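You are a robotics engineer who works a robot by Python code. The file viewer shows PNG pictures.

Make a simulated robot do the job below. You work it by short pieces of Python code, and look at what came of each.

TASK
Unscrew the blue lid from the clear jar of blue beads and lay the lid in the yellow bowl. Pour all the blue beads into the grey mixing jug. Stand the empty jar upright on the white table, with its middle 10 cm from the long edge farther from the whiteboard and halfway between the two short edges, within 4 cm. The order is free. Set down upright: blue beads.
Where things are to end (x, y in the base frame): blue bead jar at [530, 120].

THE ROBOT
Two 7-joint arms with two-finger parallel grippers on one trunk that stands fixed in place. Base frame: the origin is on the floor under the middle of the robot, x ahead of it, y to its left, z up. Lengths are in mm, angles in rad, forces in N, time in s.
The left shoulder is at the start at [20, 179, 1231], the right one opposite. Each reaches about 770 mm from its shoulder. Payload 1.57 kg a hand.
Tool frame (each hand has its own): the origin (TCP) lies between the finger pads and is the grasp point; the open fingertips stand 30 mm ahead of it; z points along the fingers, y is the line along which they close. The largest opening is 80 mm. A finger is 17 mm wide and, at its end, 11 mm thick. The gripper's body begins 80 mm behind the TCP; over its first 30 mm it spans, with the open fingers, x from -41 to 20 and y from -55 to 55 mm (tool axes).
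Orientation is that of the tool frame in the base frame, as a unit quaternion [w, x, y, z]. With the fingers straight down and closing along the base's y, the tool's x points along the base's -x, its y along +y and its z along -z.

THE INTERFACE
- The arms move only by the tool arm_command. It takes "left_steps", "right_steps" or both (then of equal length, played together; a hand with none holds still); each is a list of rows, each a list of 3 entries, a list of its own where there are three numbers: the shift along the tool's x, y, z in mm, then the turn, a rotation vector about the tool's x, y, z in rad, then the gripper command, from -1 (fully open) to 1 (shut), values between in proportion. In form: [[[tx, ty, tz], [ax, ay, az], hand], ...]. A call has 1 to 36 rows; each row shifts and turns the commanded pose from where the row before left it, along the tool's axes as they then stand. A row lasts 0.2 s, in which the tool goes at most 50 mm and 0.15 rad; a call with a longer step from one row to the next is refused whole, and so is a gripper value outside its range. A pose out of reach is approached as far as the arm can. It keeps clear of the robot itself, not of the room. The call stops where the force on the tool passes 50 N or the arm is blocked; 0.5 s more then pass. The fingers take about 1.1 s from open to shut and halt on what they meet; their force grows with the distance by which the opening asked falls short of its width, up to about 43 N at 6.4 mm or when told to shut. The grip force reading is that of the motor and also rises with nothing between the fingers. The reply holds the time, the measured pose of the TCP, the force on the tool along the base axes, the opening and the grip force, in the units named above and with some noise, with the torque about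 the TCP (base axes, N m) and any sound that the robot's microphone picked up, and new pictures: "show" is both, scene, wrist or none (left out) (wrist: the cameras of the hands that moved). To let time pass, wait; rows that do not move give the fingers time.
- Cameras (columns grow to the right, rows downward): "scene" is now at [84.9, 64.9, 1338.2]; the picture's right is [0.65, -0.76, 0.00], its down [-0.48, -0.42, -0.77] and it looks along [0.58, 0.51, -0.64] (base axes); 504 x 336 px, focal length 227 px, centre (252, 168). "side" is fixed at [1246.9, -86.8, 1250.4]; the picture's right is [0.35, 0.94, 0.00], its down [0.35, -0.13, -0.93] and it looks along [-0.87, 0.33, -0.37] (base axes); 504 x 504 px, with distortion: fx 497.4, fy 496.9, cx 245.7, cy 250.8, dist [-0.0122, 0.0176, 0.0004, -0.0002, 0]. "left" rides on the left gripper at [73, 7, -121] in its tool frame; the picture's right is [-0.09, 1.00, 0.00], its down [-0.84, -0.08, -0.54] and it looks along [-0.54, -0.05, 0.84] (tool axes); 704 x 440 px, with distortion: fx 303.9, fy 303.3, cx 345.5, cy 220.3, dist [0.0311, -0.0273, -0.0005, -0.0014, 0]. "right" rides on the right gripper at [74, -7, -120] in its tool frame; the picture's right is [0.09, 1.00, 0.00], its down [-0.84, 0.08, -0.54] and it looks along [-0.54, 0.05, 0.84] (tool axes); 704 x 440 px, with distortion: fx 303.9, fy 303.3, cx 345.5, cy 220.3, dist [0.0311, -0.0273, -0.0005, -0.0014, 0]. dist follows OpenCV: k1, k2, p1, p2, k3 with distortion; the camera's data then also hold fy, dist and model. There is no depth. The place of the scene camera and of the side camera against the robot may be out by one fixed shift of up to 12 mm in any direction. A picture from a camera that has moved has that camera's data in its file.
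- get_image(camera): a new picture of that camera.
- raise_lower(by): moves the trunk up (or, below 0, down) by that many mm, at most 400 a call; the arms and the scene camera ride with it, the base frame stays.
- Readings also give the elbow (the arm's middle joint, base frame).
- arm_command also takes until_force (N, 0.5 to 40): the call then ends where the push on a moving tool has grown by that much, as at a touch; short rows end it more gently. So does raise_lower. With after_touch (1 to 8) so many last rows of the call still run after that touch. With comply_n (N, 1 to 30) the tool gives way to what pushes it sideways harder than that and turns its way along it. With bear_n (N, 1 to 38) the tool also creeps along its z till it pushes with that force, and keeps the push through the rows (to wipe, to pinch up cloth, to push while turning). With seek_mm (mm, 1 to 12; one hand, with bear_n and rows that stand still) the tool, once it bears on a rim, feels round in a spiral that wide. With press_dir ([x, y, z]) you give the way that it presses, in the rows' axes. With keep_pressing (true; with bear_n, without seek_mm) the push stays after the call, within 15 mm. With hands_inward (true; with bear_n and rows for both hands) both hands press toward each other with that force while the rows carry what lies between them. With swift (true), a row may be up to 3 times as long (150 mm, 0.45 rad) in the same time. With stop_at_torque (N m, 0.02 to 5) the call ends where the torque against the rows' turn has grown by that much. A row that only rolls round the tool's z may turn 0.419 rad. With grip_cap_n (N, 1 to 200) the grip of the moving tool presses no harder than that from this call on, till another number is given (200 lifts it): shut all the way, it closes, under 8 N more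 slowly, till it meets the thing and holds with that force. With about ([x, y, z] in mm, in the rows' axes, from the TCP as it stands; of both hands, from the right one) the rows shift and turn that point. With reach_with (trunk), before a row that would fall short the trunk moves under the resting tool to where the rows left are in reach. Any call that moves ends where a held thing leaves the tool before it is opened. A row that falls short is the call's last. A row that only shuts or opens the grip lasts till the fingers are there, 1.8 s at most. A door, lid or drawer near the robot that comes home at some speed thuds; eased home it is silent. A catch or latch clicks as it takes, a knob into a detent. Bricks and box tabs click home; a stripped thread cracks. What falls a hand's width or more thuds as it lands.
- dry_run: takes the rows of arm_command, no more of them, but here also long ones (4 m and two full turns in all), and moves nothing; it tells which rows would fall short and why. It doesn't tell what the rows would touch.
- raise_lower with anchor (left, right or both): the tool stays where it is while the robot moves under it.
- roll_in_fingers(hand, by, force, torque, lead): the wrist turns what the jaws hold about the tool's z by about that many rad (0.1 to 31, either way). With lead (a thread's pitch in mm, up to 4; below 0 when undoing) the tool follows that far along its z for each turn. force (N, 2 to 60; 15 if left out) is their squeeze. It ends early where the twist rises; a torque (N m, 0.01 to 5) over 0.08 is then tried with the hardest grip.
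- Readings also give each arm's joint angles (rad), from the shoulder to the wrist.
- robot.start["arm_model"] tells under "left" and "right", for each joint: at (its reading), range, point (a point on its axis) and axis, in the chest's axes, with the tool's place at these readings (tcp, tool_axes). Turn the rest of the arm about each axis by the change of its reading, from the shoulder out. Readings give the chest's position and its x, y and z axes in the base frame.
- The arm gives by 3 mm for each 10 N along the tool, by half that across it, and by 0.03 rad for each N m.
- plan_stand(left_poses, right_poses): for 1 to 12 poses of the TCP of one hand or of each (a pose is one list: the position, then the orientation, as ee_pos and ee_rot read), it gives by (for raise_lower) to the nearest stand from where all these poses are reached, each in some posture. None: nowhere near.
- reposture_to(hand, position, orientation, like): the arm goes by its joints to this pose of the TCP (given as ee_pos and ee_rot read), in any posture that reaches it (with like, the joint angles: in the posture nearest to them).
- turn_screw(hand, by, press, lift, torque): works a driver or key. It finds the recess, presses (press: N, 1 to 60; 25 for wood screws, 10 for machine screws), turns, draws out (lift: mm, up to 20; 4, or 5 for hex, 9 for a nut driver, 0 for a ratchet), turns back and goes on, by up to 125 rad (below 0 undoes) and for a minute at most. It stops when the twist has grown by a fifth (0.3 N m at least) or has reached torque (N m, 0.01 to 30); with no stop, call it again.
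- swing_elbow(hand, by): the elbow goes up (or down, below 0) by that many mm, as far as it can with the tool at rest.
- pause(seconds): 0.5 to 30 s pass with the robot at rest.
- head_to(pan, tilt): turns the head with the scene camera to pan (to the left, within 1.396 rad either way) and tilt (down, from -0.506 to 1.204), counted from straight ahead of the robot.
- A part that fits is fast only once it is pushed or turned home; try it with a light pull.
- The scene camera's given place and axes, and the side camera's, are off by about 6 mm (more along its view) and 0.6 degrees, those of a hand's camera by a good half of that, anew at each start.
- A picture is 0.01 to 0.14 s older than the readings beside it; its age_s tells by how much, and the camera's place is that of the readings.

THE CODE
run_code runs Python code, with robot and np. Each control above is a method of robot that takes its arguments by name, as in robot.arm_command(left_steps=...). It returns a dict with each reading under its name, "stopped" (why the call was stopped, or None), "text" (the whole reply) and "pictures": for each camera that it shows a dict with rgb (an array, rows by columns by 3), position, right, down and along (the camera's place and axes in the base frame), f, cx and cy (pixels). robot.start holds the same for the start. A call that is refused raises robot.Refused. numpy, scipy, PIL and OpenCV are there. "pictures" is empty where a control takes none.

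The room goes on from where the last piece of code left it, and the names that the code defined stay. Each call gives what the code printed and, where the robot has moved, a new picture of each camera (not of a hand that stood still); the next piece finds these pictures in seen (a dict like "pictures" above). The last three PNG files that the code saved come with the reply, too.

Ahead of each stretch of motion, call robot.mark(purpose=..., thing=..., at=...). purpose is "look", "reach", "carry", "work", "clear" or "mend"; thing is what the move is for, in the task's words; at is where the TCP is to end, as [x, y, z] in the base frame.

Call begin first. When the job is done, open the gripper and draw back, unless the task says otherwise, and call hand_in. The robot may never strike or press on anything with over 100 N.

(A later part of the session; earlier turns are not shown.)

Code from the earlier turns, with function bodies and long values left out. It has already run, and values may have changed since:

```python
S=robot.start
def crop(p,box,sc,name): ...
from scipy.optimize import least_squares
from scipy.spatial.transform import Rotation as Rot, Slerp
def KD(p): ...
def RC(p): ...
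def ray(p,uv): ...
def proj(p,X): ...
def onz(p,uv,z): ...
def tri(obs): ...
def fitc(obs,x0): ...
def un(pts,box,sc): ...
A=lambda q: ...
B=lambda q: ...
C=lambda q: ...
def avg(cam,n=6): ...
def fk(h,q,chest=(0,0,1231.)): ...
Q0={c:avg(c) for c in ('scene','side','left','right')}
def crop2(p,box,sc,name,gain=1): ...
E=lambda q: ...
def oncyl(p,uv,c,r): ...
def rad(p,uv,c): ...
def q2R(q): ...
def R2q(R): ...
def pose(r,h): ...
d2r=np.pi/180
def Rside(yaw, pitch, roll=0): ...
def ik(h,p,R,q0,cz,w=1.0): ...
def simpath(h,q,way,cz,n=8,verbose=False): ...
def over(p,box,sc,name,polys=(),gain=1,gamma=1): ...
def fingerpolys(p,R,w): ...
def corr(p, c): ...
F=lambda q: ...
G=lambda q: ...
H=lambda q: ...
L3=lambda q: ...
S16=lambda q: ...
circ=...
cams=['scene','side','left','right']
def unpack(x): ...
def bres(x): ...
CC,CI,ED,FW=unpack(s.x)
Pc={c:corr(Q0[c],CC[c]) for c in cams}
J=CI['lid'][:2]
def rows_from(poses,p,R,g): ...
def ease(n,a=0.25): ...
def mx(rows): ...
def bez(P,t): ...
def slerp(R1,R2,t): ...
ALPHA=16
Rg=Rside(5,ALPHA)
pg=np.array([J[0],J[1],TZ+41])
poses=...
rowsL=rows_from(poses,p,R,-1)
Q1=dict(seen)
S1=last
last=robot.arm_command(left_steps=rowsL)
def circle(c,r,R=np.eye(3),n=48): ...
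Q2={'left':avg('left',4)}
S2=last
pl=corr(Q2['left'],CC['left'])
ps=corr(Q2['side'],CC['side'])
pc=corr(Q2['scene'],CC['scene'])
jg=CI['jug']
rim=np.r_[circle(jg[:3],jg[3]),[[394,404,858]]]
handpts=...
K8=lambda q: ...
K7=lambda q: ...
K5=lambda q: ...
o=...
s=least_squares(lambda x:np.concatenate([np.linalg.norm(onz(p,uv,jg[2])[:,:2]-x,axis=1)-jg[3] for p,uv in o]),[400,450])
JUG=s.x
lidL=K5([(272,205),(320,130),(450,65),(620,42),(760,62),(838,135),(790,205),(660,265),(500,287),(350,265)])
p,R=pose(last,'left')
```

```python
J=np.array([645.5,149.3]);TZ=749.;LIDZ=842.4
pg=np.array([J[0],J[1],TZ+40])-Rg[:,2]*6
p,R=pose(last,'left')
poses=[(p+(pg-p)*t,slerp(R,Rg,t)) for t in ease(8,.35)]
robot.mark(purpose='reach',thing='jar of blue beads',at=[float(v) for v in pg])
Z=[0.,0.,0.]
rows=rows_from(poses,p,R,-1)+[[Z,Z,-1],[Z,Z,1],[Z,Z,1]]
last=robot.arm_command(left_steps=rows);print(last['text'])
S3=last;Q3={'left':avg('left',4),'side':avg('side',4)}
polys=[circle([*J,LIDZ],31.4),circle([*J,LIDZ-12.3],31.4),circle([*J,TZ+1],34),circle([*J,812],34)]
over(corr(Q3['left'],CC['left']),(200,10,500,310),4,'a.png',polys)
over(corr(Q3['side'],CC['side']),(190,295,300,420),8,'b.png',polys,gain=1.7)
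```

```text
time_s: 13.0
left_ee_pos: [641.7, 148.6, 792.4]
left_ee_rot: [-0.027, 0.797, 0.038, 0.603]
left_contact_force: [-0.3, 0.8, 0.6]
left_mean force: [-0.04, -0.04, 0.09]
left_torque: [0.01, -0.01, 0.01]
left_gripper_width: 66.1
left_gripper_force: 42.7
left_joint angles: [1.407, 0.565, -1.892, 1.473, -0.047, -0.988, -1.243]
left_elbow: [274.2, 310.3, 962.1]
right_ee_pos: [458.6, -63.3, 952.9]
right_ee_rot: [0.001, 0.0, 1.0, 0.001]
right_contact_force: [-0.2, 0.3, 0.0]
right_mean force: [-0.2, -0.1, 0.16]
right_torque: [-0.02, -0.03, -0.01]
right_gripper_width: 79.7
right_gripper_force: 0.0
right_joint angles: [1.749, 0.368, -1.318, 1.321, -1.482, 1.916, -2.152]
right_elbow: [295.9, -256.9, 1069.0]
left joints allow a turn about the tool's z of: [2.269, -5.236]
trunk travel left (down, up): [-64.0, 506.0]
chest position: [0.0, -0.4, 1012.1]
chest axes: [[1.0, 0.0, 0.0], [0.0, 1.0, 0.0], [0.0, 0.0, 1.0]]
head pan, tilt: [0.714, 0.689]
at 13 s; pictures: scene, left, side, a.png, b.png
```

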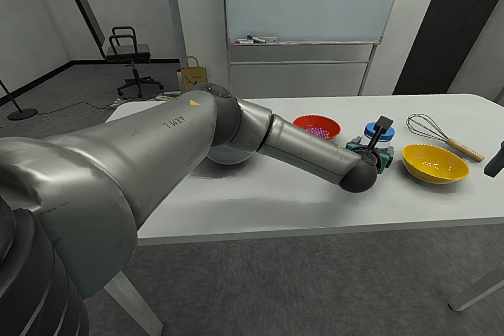

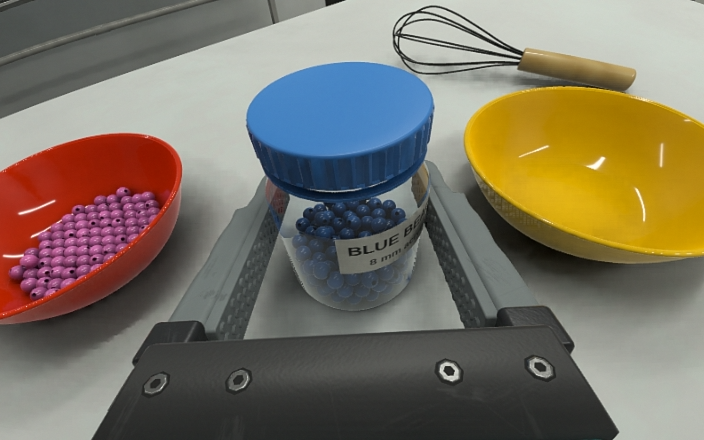

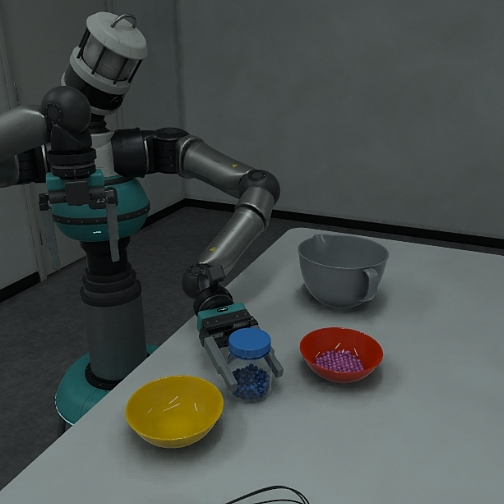

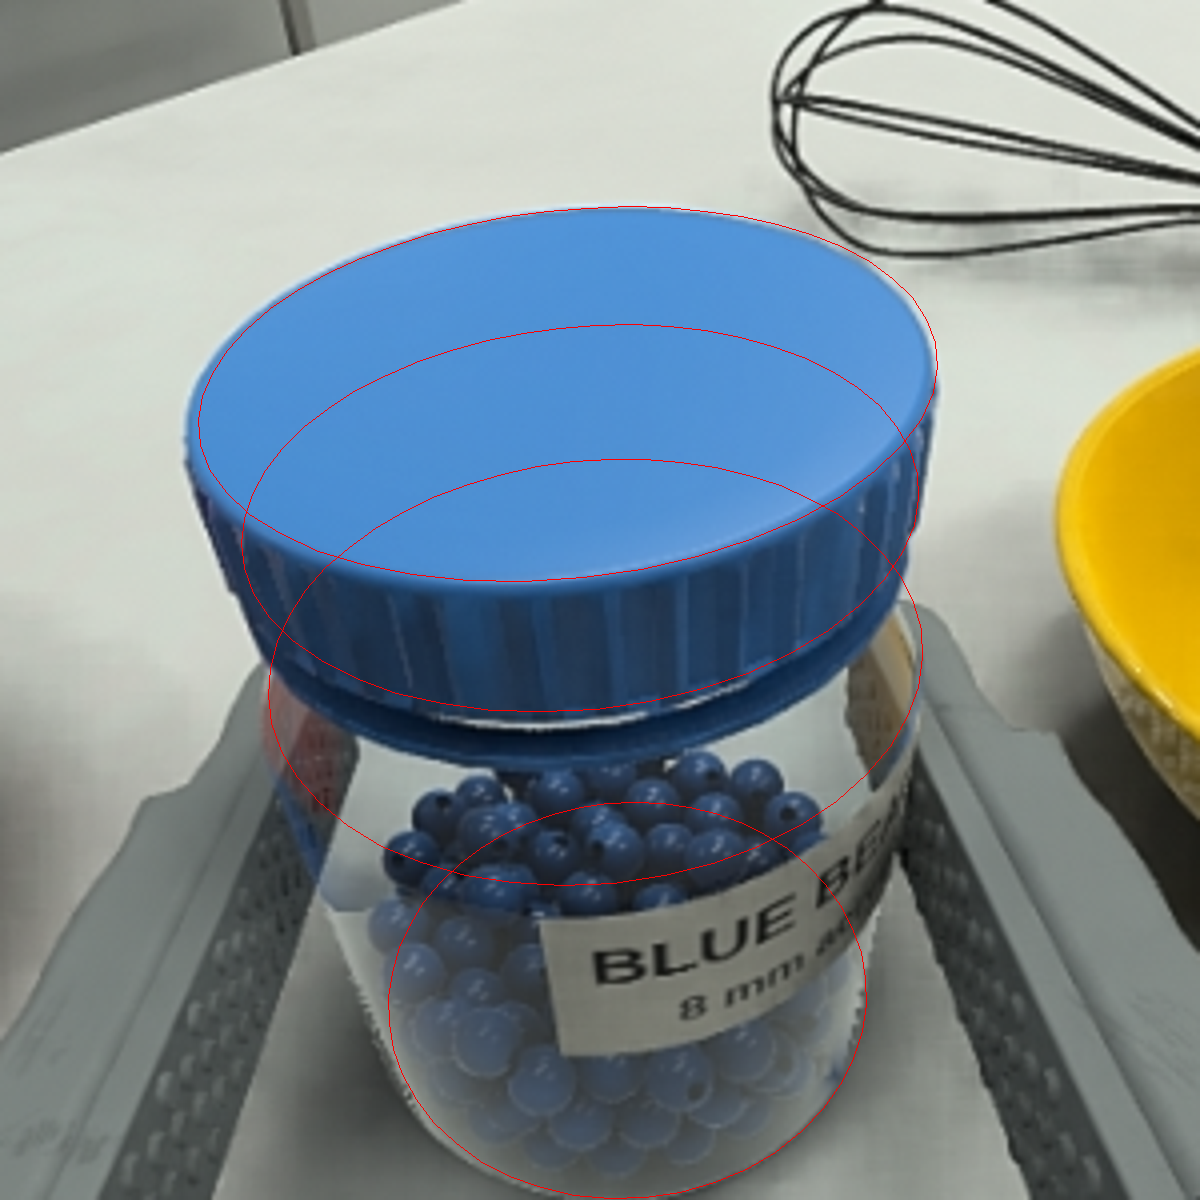

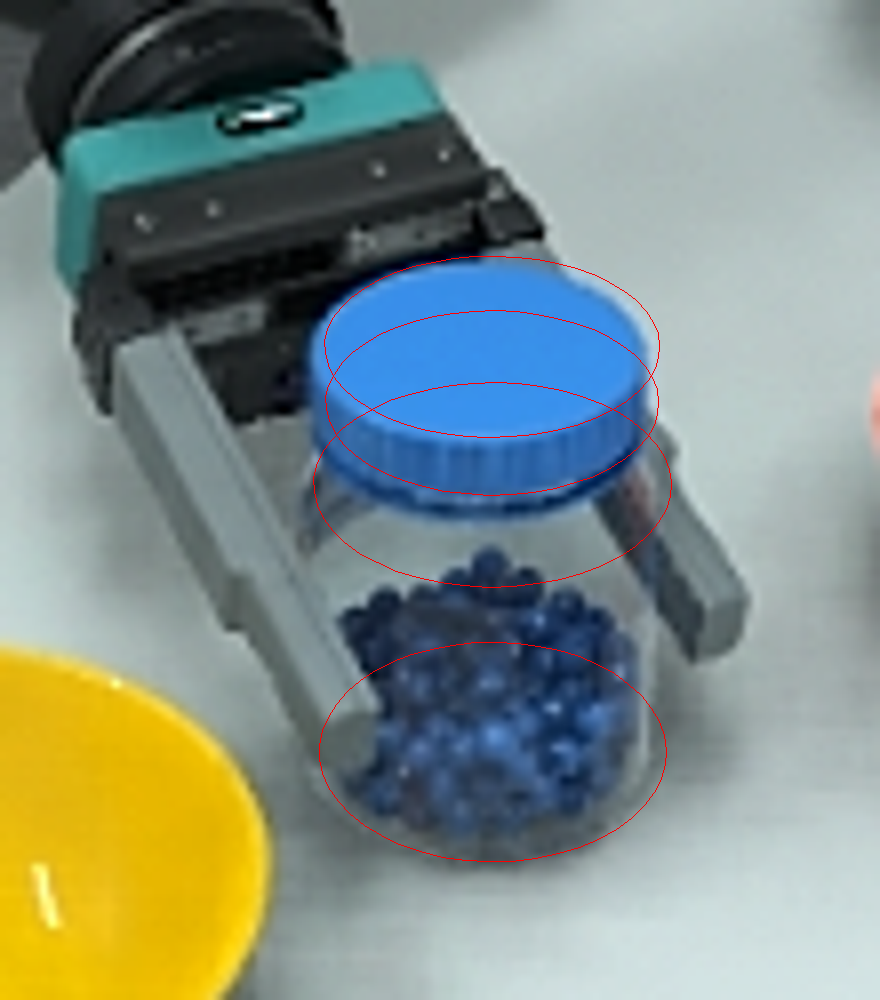

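```python
g=robot.get_image(camera='left');print(g.keys());print([robot.get_image(camera='left')['pictures']['left']['position'] for _ in range(4)])
pL,RL=pose(last,'left')
K4=lambda q:un(q,(200,10),4)
pl=corr(Q3['left'],CC['left'])
lid3=K4([(186,435),(230,335),(400,240),(630,208),(820,245),(920,320),(935,375),(880,470),(720,555),(520,586),(340,564),(235,512)])
print(fitc([(pl,lid3),(corr(Q2['left'],CC['left']),lidL)],[645,149,842,31.4]))
for z in (841,842,843): 
    s=least_squares(lambda x:np.linalg.norm(onz(pl,lid3,z)[:,:2]-x[:2],axis=1)-x[2],[645,149,31]);print(z,s.x,RL.T@(np.r_[s.x[:2],z]-pL))
lidT=RL.T@(np.array([645.6,149.3,842.2])-pL);axT=RL.T@[0,0,1.];print(lidT,axT)
def Rtilt(yaw,tilt): # jar's top leans toward the robot, against direction yaw
    return Rot.from_rotvec(np.array([np.sin(yaw*d2r),-np.cos(yaw*d2r),0])*tilt*d2r).as_matrix()
TILT=20;YW=27
Rh=Rtilt(YW,TILT)@Rside(-12,ALPHA);ph=np.array([545,115,850.])
lidc=ph+Rh@lidT;ax=Rh@axT;print(lidc,ax,Rh[:,2])
cz=1012
qL=np.array(last['left_joint angles']);qR=np.array(last['right_joint angles'])
simpath('left',qL,[('hold',ph,Rh)],cz)
pRg=lidc+ax*19.5;pRpre=pRg+ax*35
pR,RR=pose(last,'right')
print('start roll check',Rot.from_matrix(RR.T@Rside(YW,90,-180+YW)).as_rotvec())
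ROLL0=130
way=[('w%d'%i,pR+(pRpre-pR)*t,Rside(YW,90-TILT*t,(-180+YW)*(1-t)+ROLL0*t)) for i,t in enumerate((.25,.5,.75,1))]
way+=[('grip',pRg,Rside(YW,90-TILT,ROLL0))]+[('un',pRg,Rside(YW,90-TILT,ROLL0-k)) for k in(100,200,300)]
Rb=Rside(17,54,-180);way+=[('bowl',np.array([683,19,778])-Rb[:,2]*25,Rb)]
simpath('right',qR,way,cz);
```

```text
dict_keys(['stopped', 'text', 'taken', 'pictures'])
[array([546.3, 134. , 895.2]), array([546.3, 134. , 895.2]), array([546.3, 134. , 895.2]), array([546.3, 134. , 895.2])]
(array([641.159, 149.279, 844.47 ,  30.45 ]), np.float64(0.40907222272055604))
841 [647.882 150.402  32.498] [48.49  -1.084 -7.138]
842 [645.925 150.126  31.879] [48.915 -0.988 -9.31 ]
843 [643.967 149.849  31.26 ] [ 49.34   -0.891 -11.482]
[48.997 -0.195 -9.749] [ 0.962  0.003 -0.272]
[533.733 106.51  897.924] [-0.302 -0.159  0.94 ] [ 0.984 -0.178 -0.004]
hold [ 1.41  0.82 -1.95  1.97 -0.53 -1.11 -1.33] worst 0.0 end 0.0 elbow [234. 373. 966.] wrist [338. 152. 851.]
start roll check [0.002 0.002 0.   ]
w0 [ 1.76  0.28 -1.33  1.27 -1.53  1.83 -0.9 ] worst 0.0 end 0.0 elbow [ 301. -233. 1072.] wrist [ 457.  -31. 1161.]
w1 [ 1.76  0.19 -1.34  1.21 -1.58  1.74  0.36] worst 0.0 end 0.0 elbow [ 305. -207. 1073.] wrist [ 455.    1. 1158.]
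w2 [ 1.76  0.09 -1.35  1.13 -1.64  1.65  1.61] worst 0.0 end 0.0 elbow [ 306. -179. 1073.] wrist [ 454.   33. 1153.]
w3 [ 1.76 -0.01 -1.36  1.03 -1.71  1.56  2.84] worst 0.0 end 0.0 elbow [ 305. -148. 1072.] wrist [ 453.   65. 1147.]
grip [ 1.7  -0.04 -1.39  0.99 -1.74  1.49  2.83] worst 0.0 end 0.0 elbow [ 307. -141. 1055.] wrist [ 464.   71. 1114.]
un [ 1.71 -0.03 -1.4   0.99 -1.73  1.49  1.08] worst 0.0 end 0.0 elbow [ 307. -142. 1056.] wrist [ 464.   71. 1114.]
un [ 1.71 -0.03 -1.41  0.99 -1.72  1.48 -0.66] worst 0.0 end 0.0 elbow [ 307. -142. 1058.] wrist [ 464.   71. 1114.]
un [ 1.72 -0.03 -1.42  0.99 -1.71  1.47 -2.41] worst 0.0 end 0.0 elbow [ 306. -142. 1059.] wrist [ 464.   71. 1114.]
bowl [ 1.47 -0.04 -1.52  0.52 -1.86  0.91 -2.81] worst 0.0 end 0.0 elbow [ 309. -140.  986.] wrist [551. -21. 968.]
at 13 s; pictures: none, as the robot has not moved
```

```python
n=36
tl=np.r_[ease(18,.35),np.ones(18)]
posesL=[(bez([pL,pL+[0,0,55],ph+[40,12,0],ph],t),slerp(RL,Rh,t*t*(3-2*t))) for t in tl]
tr=ease(n,.075);tp=ease(n,.3)
posesR=[(bez([pR,(pR+pRpre)/2+[0,0,12],pRpre],u),Rside(YW,90-TILT*u,(-180+YW)*(1-t)+ROLL0*t)) for t,u in zip(tr,tp)]
rl=rows_from(posesL,pL,RL,1);rr=rows_from(posesR,pR,RR,-1);print(mx(rl),mx(rr))
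d=robot.dry_run(left_steps=rl,right_steps=rr);print(d['text'])
if d['text'].startswith('every') and mx(rr)[1]<.15:
    robot.mark(purpose='reach',thing='blue lid',at=[float(v) for v in pRg])
    last=robot.arm_command(left_steps=rl,right_steps=rr);print(last['text'])
    S4=last;Q4={c:avg(c,4) for c in cams}
    def jarframe(r):
        p,R=pose(r,'left');c=p+R@lidT;a=R@axT;y=R[:,1]-a*(a@R[:,1]);y/=np.linalg.norm(y);return c,np.c_[np.cross(y,a),y,a]
    def jarpolys(r):
        c,M=jarframe(r);return [circle(c-M[:,2]*h,rr_,M) for h,rr_ in((0,31.4),(12.3,31.4),(30,34),(92,34))]
    over(corr(Q4['right'],CC['right']),(220,40,480,260),5,'a.png',jarpolys(last)[:2])
    over(corr(Q4['left'],CC['left']),(200,0,500,300),4,'b.png',jarpolys(last)[:2]+fingerpolys(*pose(last,'right'),82.8)[1::2])
```

```text
(np.float64(10.9), np.float64(0.054)) (np.float64(6.4), np.float64(0.147))
every row is in reach
time_s: 20.5
left_ee_pos: [543.3, 114.7, 849.6]
left_ee_rot: [-0.012, 0.695, -0.14, 0.706]
left_contact_force: [0.2, 0.7, -1.0]
left_torque: [-0.02, -0.01, 0.02]
left_gripper_width: 65.7
left_gripper_force: 41.6
left_joint angles: [1.45, 0.806, -2.009, 1.974, -0.529, -1.124, -1.297]
left_elbow: [239.3, 369.0, 974.5]
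right_ee_pos: [516.9, 95.8, 947.8]
right_ee_rot: [0.169, -0.613, 0.771, -0.036]
right_contact_force: [-0.3, 0.1, 0.5]
right_torque: [-0.03, 0.01, -0.01]
right_gripper_width: 79.7
right_gripper_force: 0.1
right_joint angles: [2.0, -0.014, -1.81, 1.035, -1.264, 1.297, 2.824]
right_elbow: [285.1, -149.6, 1125.4]
left joints allow a turn about the tool's z of: [2.094, -6.283]
right joints allow a turn about the tool's z of: [0.175, -5.76]
trunk travel left (down, up): [-64.0, 506.0]
chest position: [-0.0, -0.2, 1011.5]
chest axes: [[1.0, 0.0, -0.0001], [0.0, 1.0, 0.0], [0.0001, 0.0, 1.0]]
head pan, tilt: [0.714, 0.689]
at 23 s; pictures: scene, right, left, side, a.png, b.png
```

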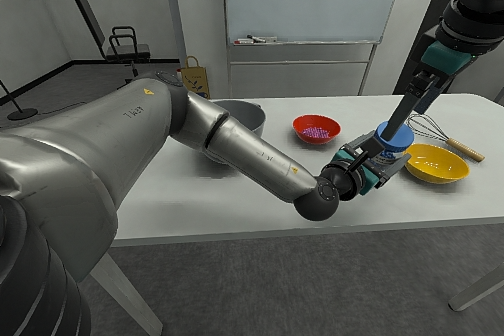

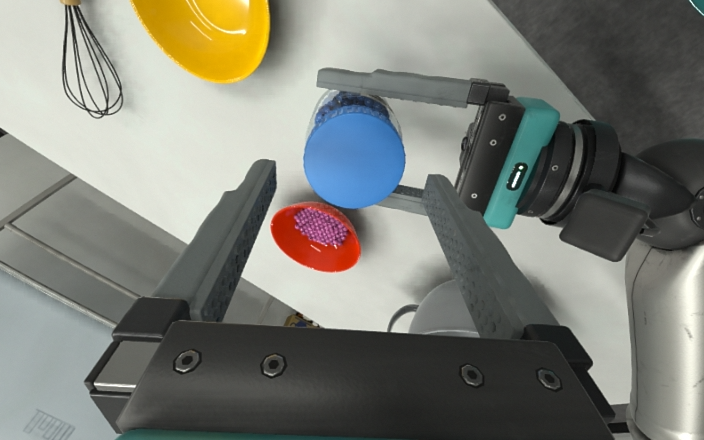

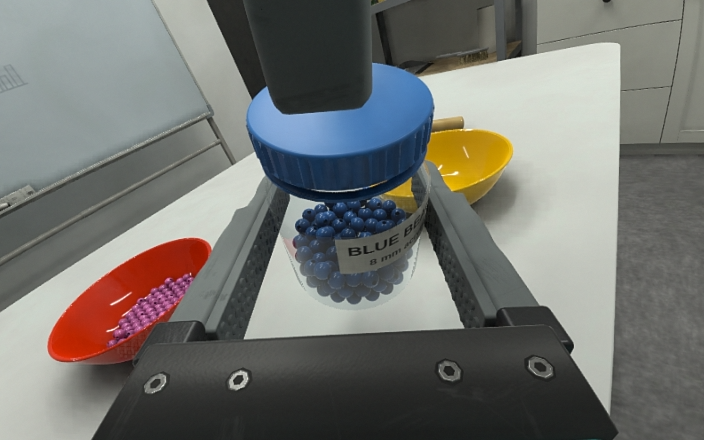

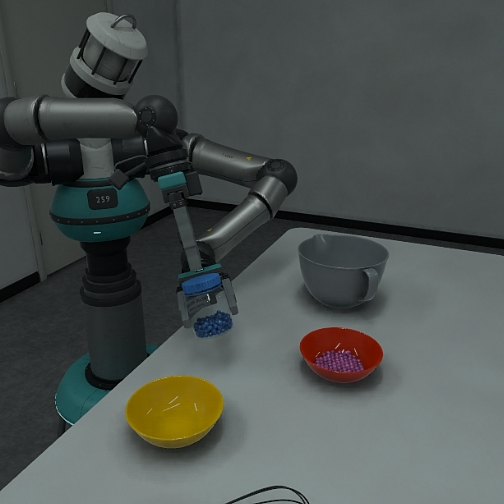

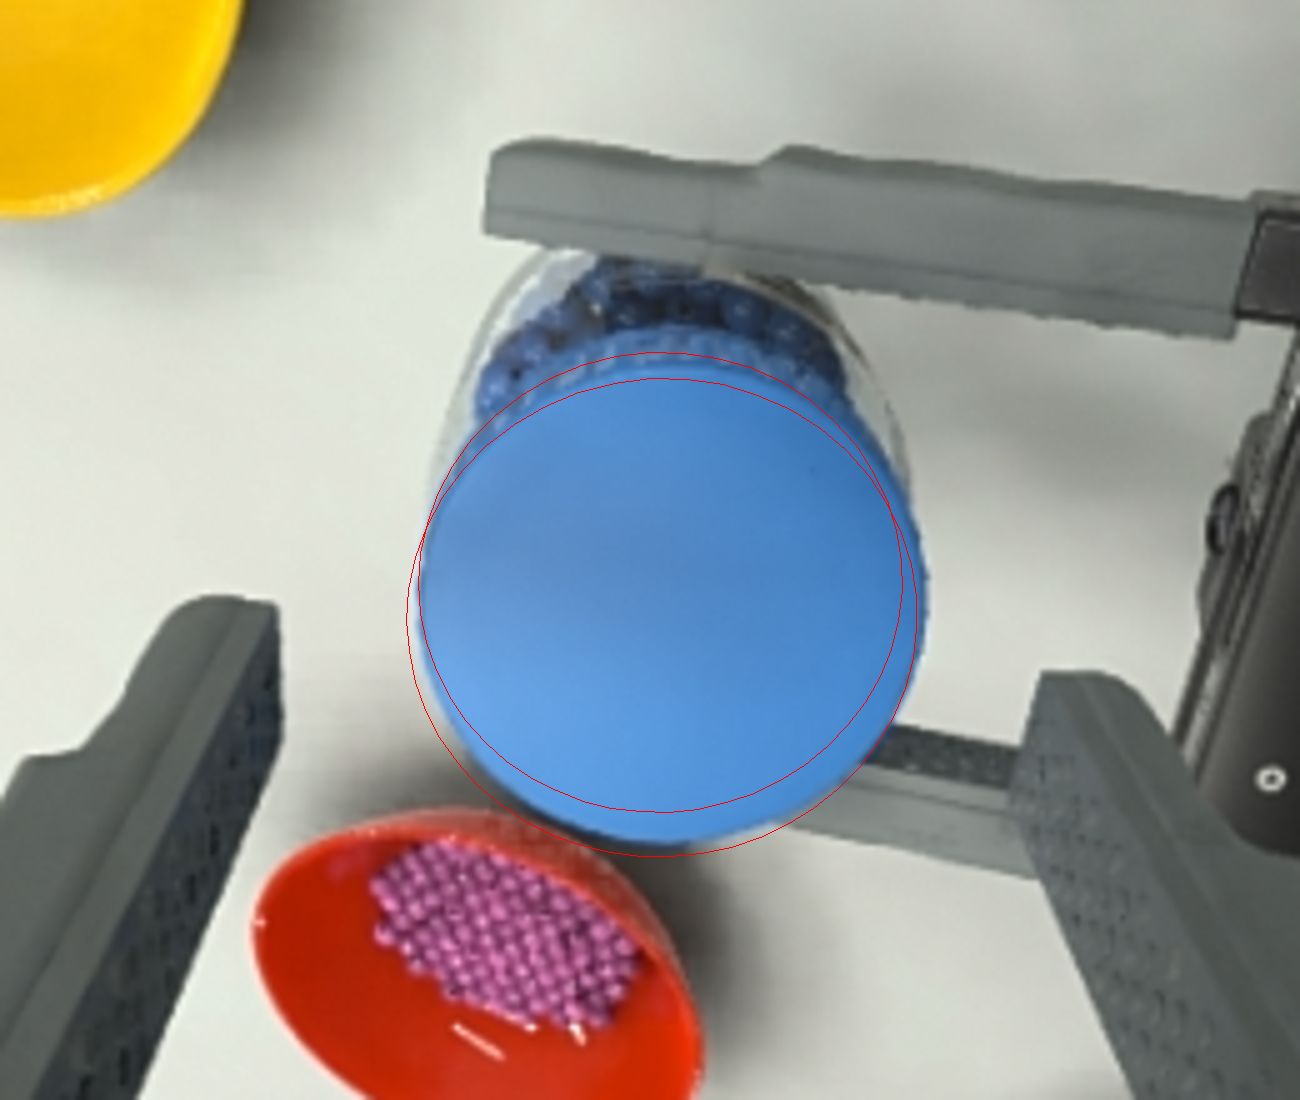

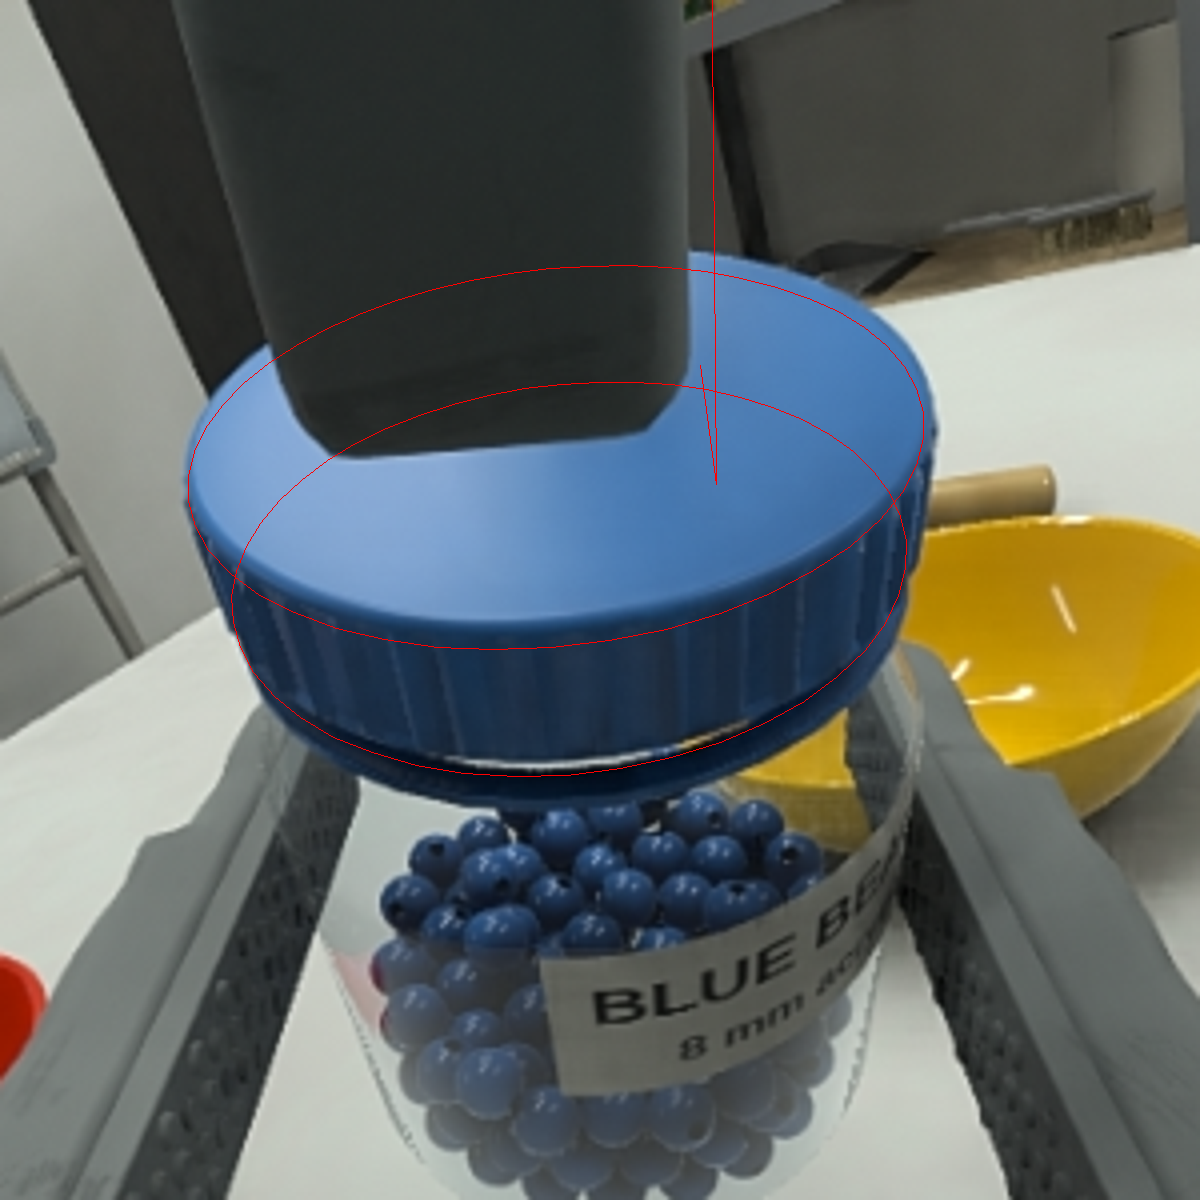

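```python
MT={}
for h,lst in(('left',[(S,Q0),(S1,Q1),(S2,Q2),(S3,Q3),(S4,Q4)]),('right',[(S,Q0),(S1,Q1),(S2,Q1),(S3,Q1),(S4,Q4)])):
    ts=[];Ms=[]
    for r,Q in lst:
        p,R=pose(r,h);ts.append(R.T@(Q[h]['position']-p));Ms.append(RC(Q[h])@R)
        print(h,ts[-1],Ms[-1][2], fk(h,r[h+'_joint angles'],r['chest position'])[0]-p)
    MT[h]=(np.mean(ts,0),Rot.from_matrix(Ms).mean().as_matrix())
def campose(pic,h):
    R=Rot.from_matrix(RC(pic).T@MT[h][1]).as_matrix();return pic['position']-R@MT[h][0],R
for h in('left','right'): print(campose(Q4[h],h)[0],pose(last,h)[0])
pr=corr(Q4['right'],CC['right']);pl=corr(Q4['left'],CC['left'])
lidR=un([(419,605),(450,490),(540,398),(668,362),(790,397),(885,480),(926,595),(895,718),(800,808),(665,846),(540,812),(452,722)],(220,40),5)
pR,RR=campose(Q4['right'],'right');pL,RL=campose(Q4['left'],'left')
axT=campose(Q3['left'],'left')[1].T@[0,0,1.];ax=RL@axT
def onplane(p,uv,c,a):
    d=ray(p,uv);return p['position']+d*(((c-p['position'])@a)/(d@a))[:,None]
s=least_squares(lambda x:np.concatenate([np.linalg.norm(onplane(p,uv,x[:3],ax)-x[:3],axis=1)-x[3] for p,uv in((pr,lidR),(pl,lid3))]),np.r_[lidc,31.4])
print(s.x,s.fun.round(1));print('in right',RR.T@(s.x[:3]-pR),RR.T@ax,'in left',RL.T@(s.x[:3]-pL),axT)
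lidfit=s.x[:3]
over(pr,(290,50,520,230),5,'a.png',fingerpolys(pL,RL,68.6))
over(pl,(200,0,500,300),3,'b.png',[[pR+RR@np.array(v) for v in [(8.5,41.4,15),(8.5,41.4,30),(-8.5,41.4,30),(-8.5,41.4,15)]]],gamma=.7)
over(corr(Q4['side'],CC['side']),(160,230,260,350),8,'c.png',fingerpolys(pL,RL,68.6)+fingerpolys(pR,RR,82.8),gain=1.8)
```

```text
left [  73.885    7.348 -120.9  ] [-0.54  -0.051  0.84 ] [-0.825 -0.349  1.589]
left [  72.583    8.645 -120.2  ] [-0.539 -0.051  0.841] [0.451 0.113 0.159]
left [  73.726    5.716 -119.615] [-0.538 -0.048  0.842] [0.637 0.007 0.203]
left [  72.697    5.947 -120.673] [-0.539 -0.049  0.841] [-0.632 -0.812 -0.185]
left [  74.385    7.208 -119.704] [-0.541 -0.05   0.84 ] [ 0.022 -0.293 -0.072]
right [  72.558   -5.958 -121.258] [-0.539  0.049  0.841] [0.696 0.378 1.231]
right [  74.859   -6.359 -120.763] [-0.539  0.047  0.841] [-0.734 -0.76  -0.539]
right [  74.758   -6.458 -121.063] [-0.539  0.047  0.841] [-0.222  0.156 -0.747]
right [  74.758   -6.358 -121.263] [-0.539  0.047  0.841] [-0.632 -0.266 -0.341]
right [  72.082   -5.927 -120.224] [-0.54   0.052  0.84 ] [-0.024  0.711  0.512]
[543.639 114.252 850.296] [543.3 114.7 849.6]
[516.709  97.828 947.426] [516.9  95.8 947.8]
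[530.43  104.68  898.976  30.939] [-0.5  0.3  1.   1.3  0.4  0.2  0.2 -0.3 -1.3 -1.1 -1.2 -1.3  1.2  1.5  1.3  0.1 -1.1 -0.9 -0.6 -0.4 -0.   0.1  0.3  0.6]
in right [ 1.348  1.493 50.78 ] [ 0.003 -0.004 -1.   ] in left [ 50.017   1.149 -11.525] [ 0.962  0.004 -0.271]
at 23 s; pictures: a.png, b.png, c.png
```

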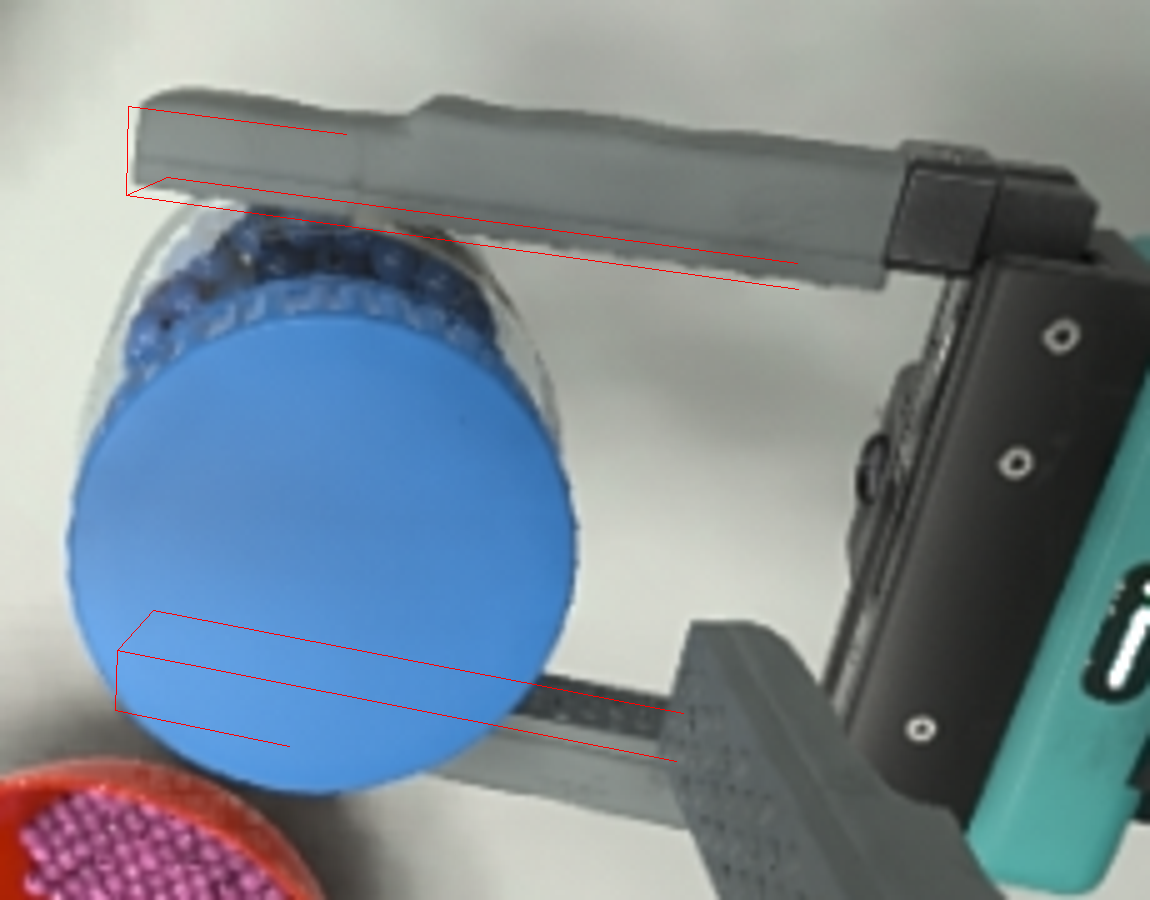

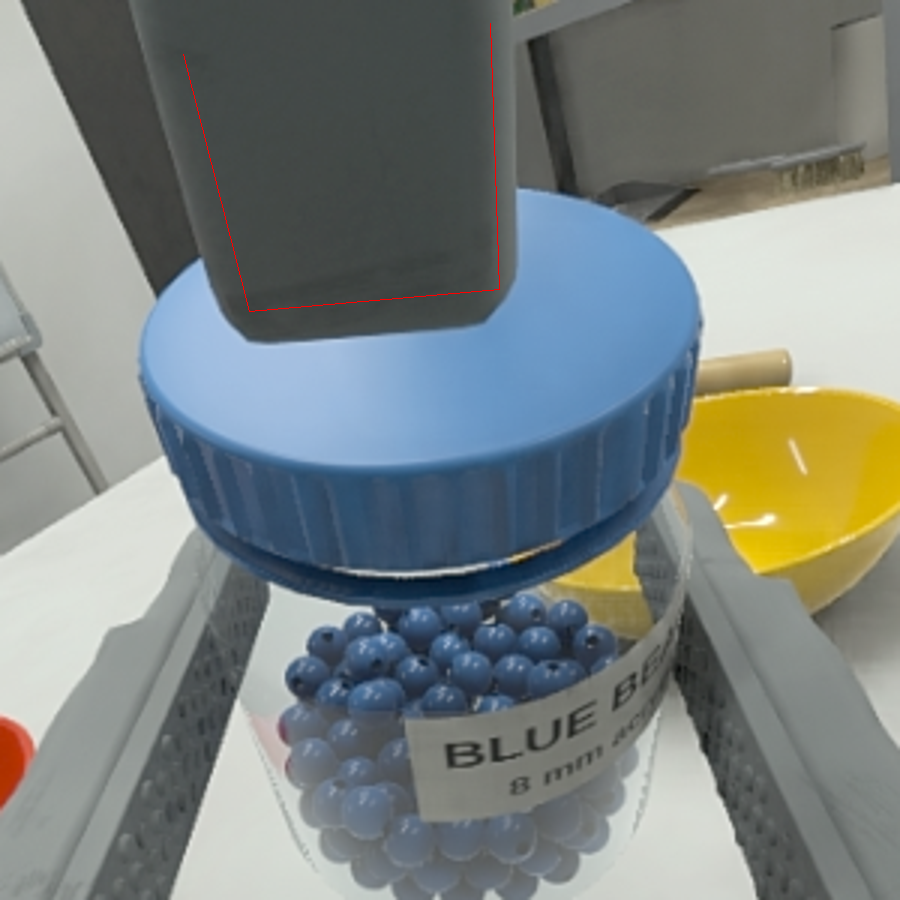

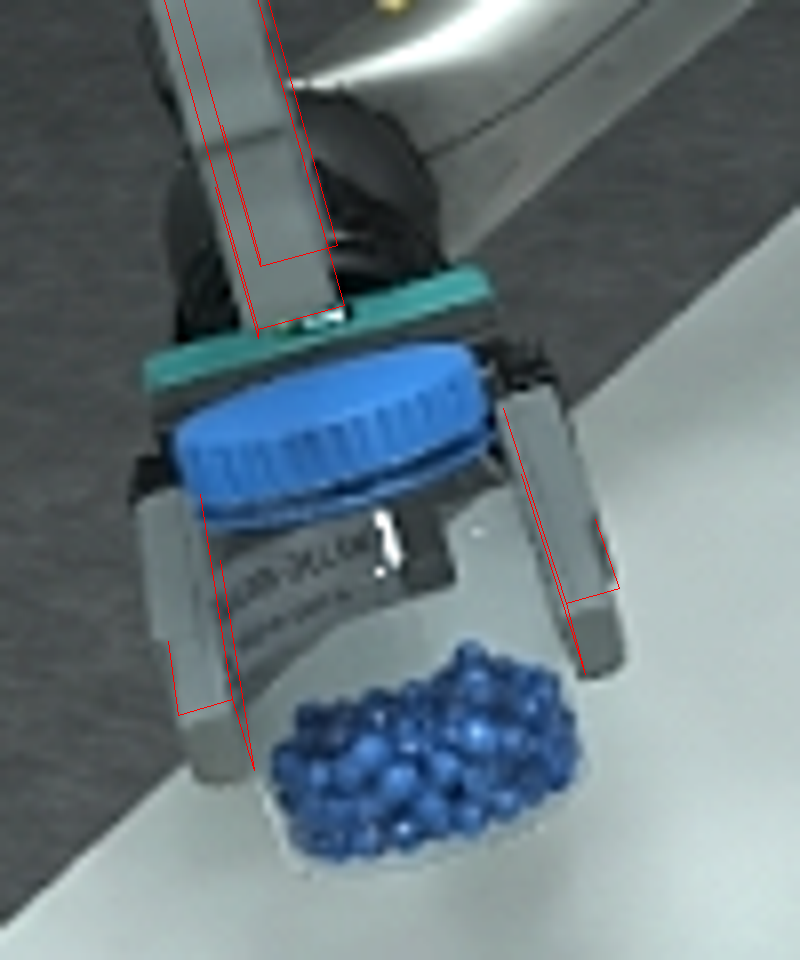

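```python
dv=np.array([0.5,0.9,32.]);tt=np.diff(np.r_[0,ease(5,.4)])
robot.mark(purpose='reach',thing='blue lid',at=[float(v) for v in pR+RR@dv])
rows=[[list(map(float,dv*t)),Z,-1] for t in tt]+[[Z,Z,-1],[Z,Z,1],[Z,Z,1],[Z,Z,1]]
last=robot.arm_command(right_steps=rows);print(last['text'])
def show5():
    global Q5
    Q5={c:avg(c,3) for c in('left','right','side')}
    over(Q5['side'],(160,240,260,350),8,'a.png',gain=1.8)
    over(Q5['left'],(200,0,500,300),3,'b.png',gamma=.7)
    over(Q5['right'],(220,70,480,290),4,'c.png',gamma=.8)
    pR,RR=campose(Q5['right'],'right');pL,RL=campose(Q5['left'],'left')
    print('right tcp in left',RL.T@(pR-pL),'axial',(pR-pL)@(RL@axT),'axis',RR.T@RL@axT)
    for k in('right_contact_force','right_mean force','left_contact_force','left_mean force','right_torque','left_torque'):
        if k in last: print(k,'in right tool',RR.T@last[k])
show5()
```

```text
time_s: 25.2
left_ee_pos: [544.9, 113.8, 850.9]
left_ee_rot: [-0.011, 0.696, -0.142, 0.704]
left_contact_force: [2.3, -0.5, 0.8]
left_mean force: [1.6, -0.46, 0.56]
left_torque: [0.01, 0.14, -0.06]
left_gripper_width: 65.7
left_gripper_force: 42.2
left_joint angles: [1.454, 0.806, -2.007, 1.974, -0.522, -1.117, -1.299]
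left_elbow: [237.8, 370.7, 976.5]
right_ee_pos: [525.7, 102.5, 918.6]
right_ee_rot: [0.165, -0.614, 0.771, -0.033]
right_contact_force: [-2.7, 1.3, -0.5]
right_mean force: [-1.57, 0.55, -0.16]
right_torque: [0.04, 0.06, 0.08]
right_gripper_width: 61.6
right_gripper_force: 43.0
right_joint angles: [1.939, -0.044, -1.833, 0.993, -1.286, 1.257, 2.81]
right_elbow: [292.5, -138.2, 1109.5]
right joints allow a turn about the tool's z of: [0.175, -5.76]
trunk travel left (down, up): [-64.0, 506.0]
chest position: [-0.0, -0.2, 1011.5]
chest axes: [[1.0, 0.0, -0.0001], [0.0, 1.0, 0.0], [0.0001, 0.0, 1.0]]
head pan, tilt: [0.714, 0.689]
right tcp in left [ 69.641  -0.908 -16.926] axial 71.61753485870848 axis [ 0.007  0.004 -1.   ]
right_contact_force in right tool [-0.617  2.972 -0.129]
right_mean force in right tool [-0.19   1.644 -0.23 ]
left_contact_force in right tool [-0.136 -2.478 -0.15 ]
left_mean force in right tool [ 0.012 -1.752 -0.125]
right_torque in right tool [-0.082 -0.043 -0.055]
left_torque in right tool [-0.123  0.04   0.081]
at 26 s; pictures: scene, right, side, a.png, b.png, c.png
```

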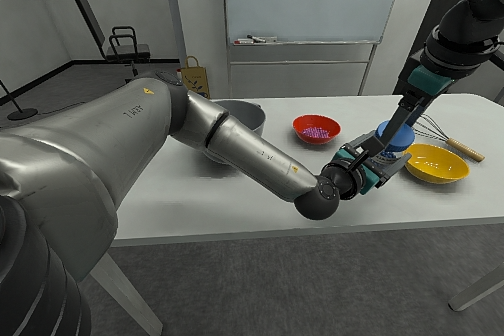

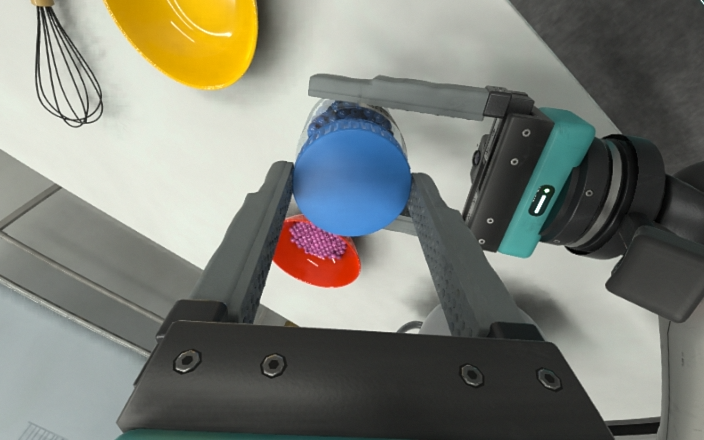

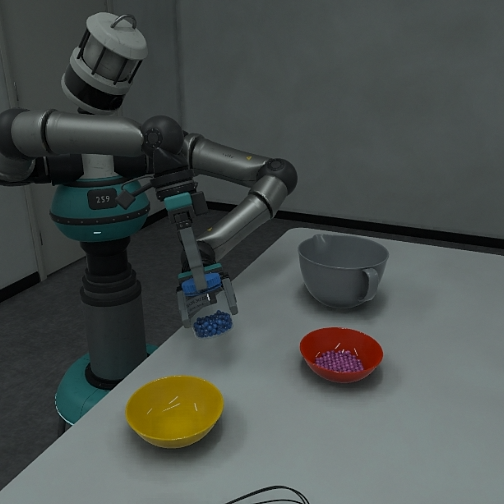

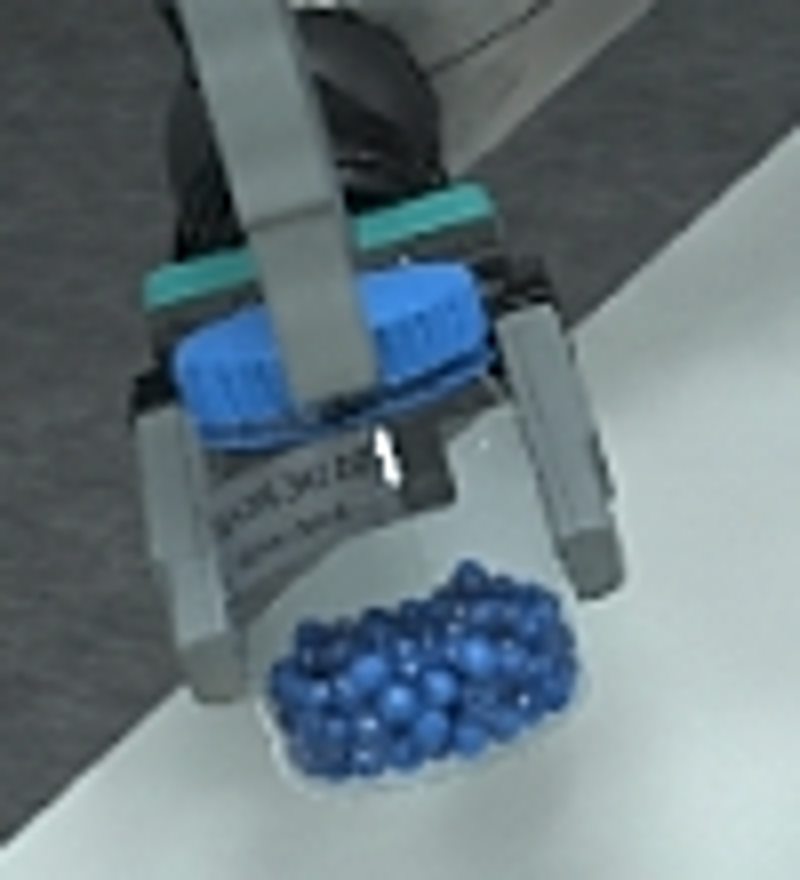

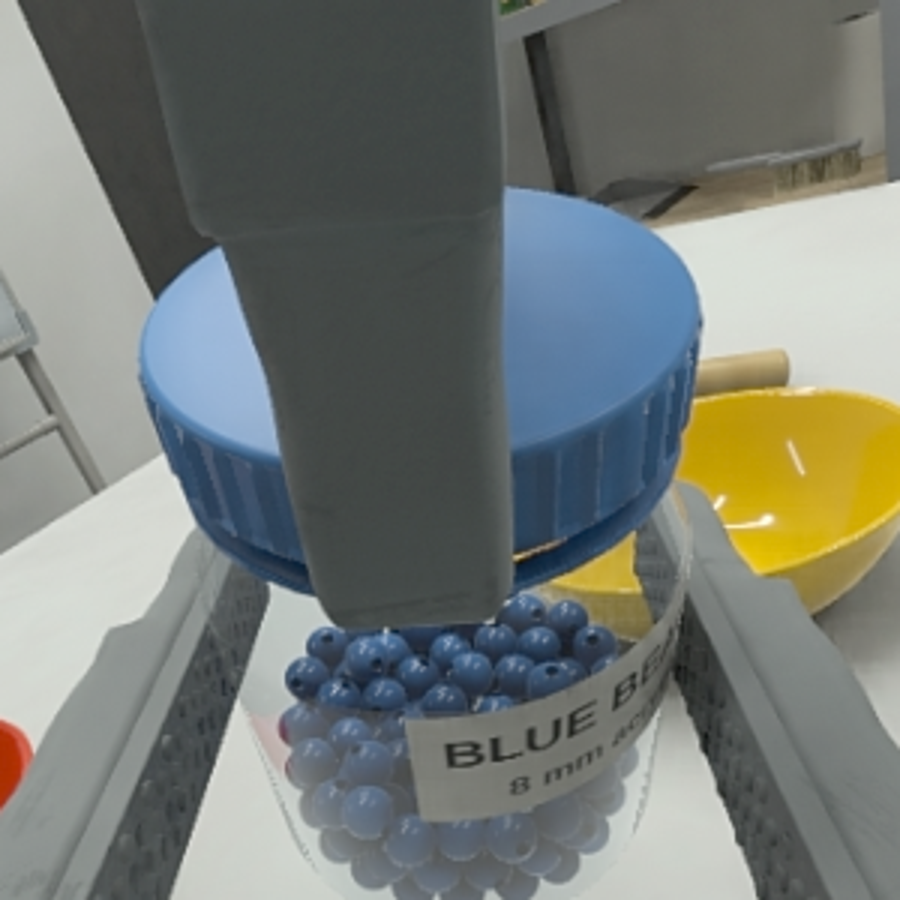

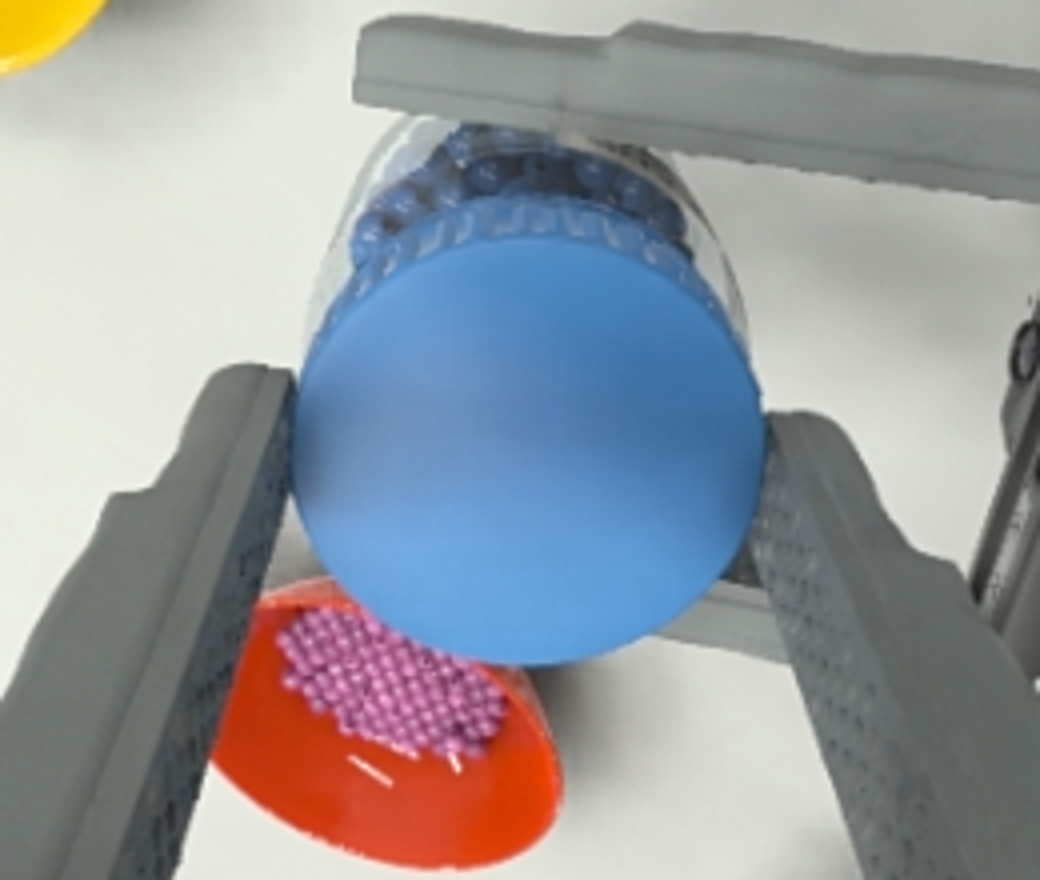

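```python
pR,RR=campose(Q5['right'],'right')
robot.mark(purpose='work',thing='blue lid',at=[float(v) for v in pR-RR[:,2]*3])
def unscrew(angs,lead): return [[[0.,0.,-lead*a/(2*np.pi)],[0.,0.,-a],1] for a in angs]
rows=unscrew([.04,.08,.12,.18]+[.25]*8+[.15,.05],3.2);rows[0][0][1]=0.6
last=robot.arm_command(right_steps=rows+[[Z,Z,1]]*2);print(last['text'])
show5()
```

```text
time_s: 29.8
left_ee_pos: [544.4, 114.1, 850.4]
left_ee_rot: [-0.009, 0.693, -0.139, 0.707]
left_contact_force: [1.2, 0.2, -1.6]
left_mean force: [0.92, 0.31, -0.8]
left_torque: [-0.23, -0.1, -0.02]
left_gripper_width: 65.1
left_gripper_force: 38.1
left_joint angles: [1.447, 0.806, -2.005, 1.972, -0.534, -1.124, -1.29]
left_elbow: [238.1, 373.0, 970.8]
right_ee_pos: [524.7, 102.2, 918.7]
right_ee_rot: [-0.014, 0.902, 0.394, 0.173]
right_contact_force: [-1.1, 0.3, -0.4]
right_mean force: [-0.88, -0.39, 0.18]
right_torque: [0.24, 0.11, 0.09]
right_gripper_width: 61.6
right_gripper_force: 43.0
right_joint angles: [1.871, -0.014, -1.693, 1.023, -1.429, 1.323, 0.218]
right_elbow: [297.7, -145.9, 1092.3]
right joints allow a turn about the tool's z of: [2.793, -3.142]
trunk travel left (down, up): [-64.0, 506.0]
chest position: [-0.1, -0.3, 1011.5]
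chest axes: [[1.0, 0.0, -0.0001], [0.0, 1.0, 0.0001], [0.0001, -0.0001, 1.0]]
head pan, tilt: [0.714, 0.689]
right tcp in left [ 69.904   2.318 -18.184] axial 72.22322654744845 axis [ 0.006 -0.007 -1.   ]
right_contact_force in right tool [-0.609 -1.039  0.093]
right_mean force in right tool [-0.772 -0.342 -0.496]
left_contact_force in right tool [0.382 0.543 1.897]
left_mean force in right tool [0.541 0.356 1.079]
right_torque in right tool [0.258 0.106 0.005]
left_torque in right tool [-0.222 -0.098 -0.066]
at 31 s; pictures: scene, right, side, a.png, b.png, c.png
```

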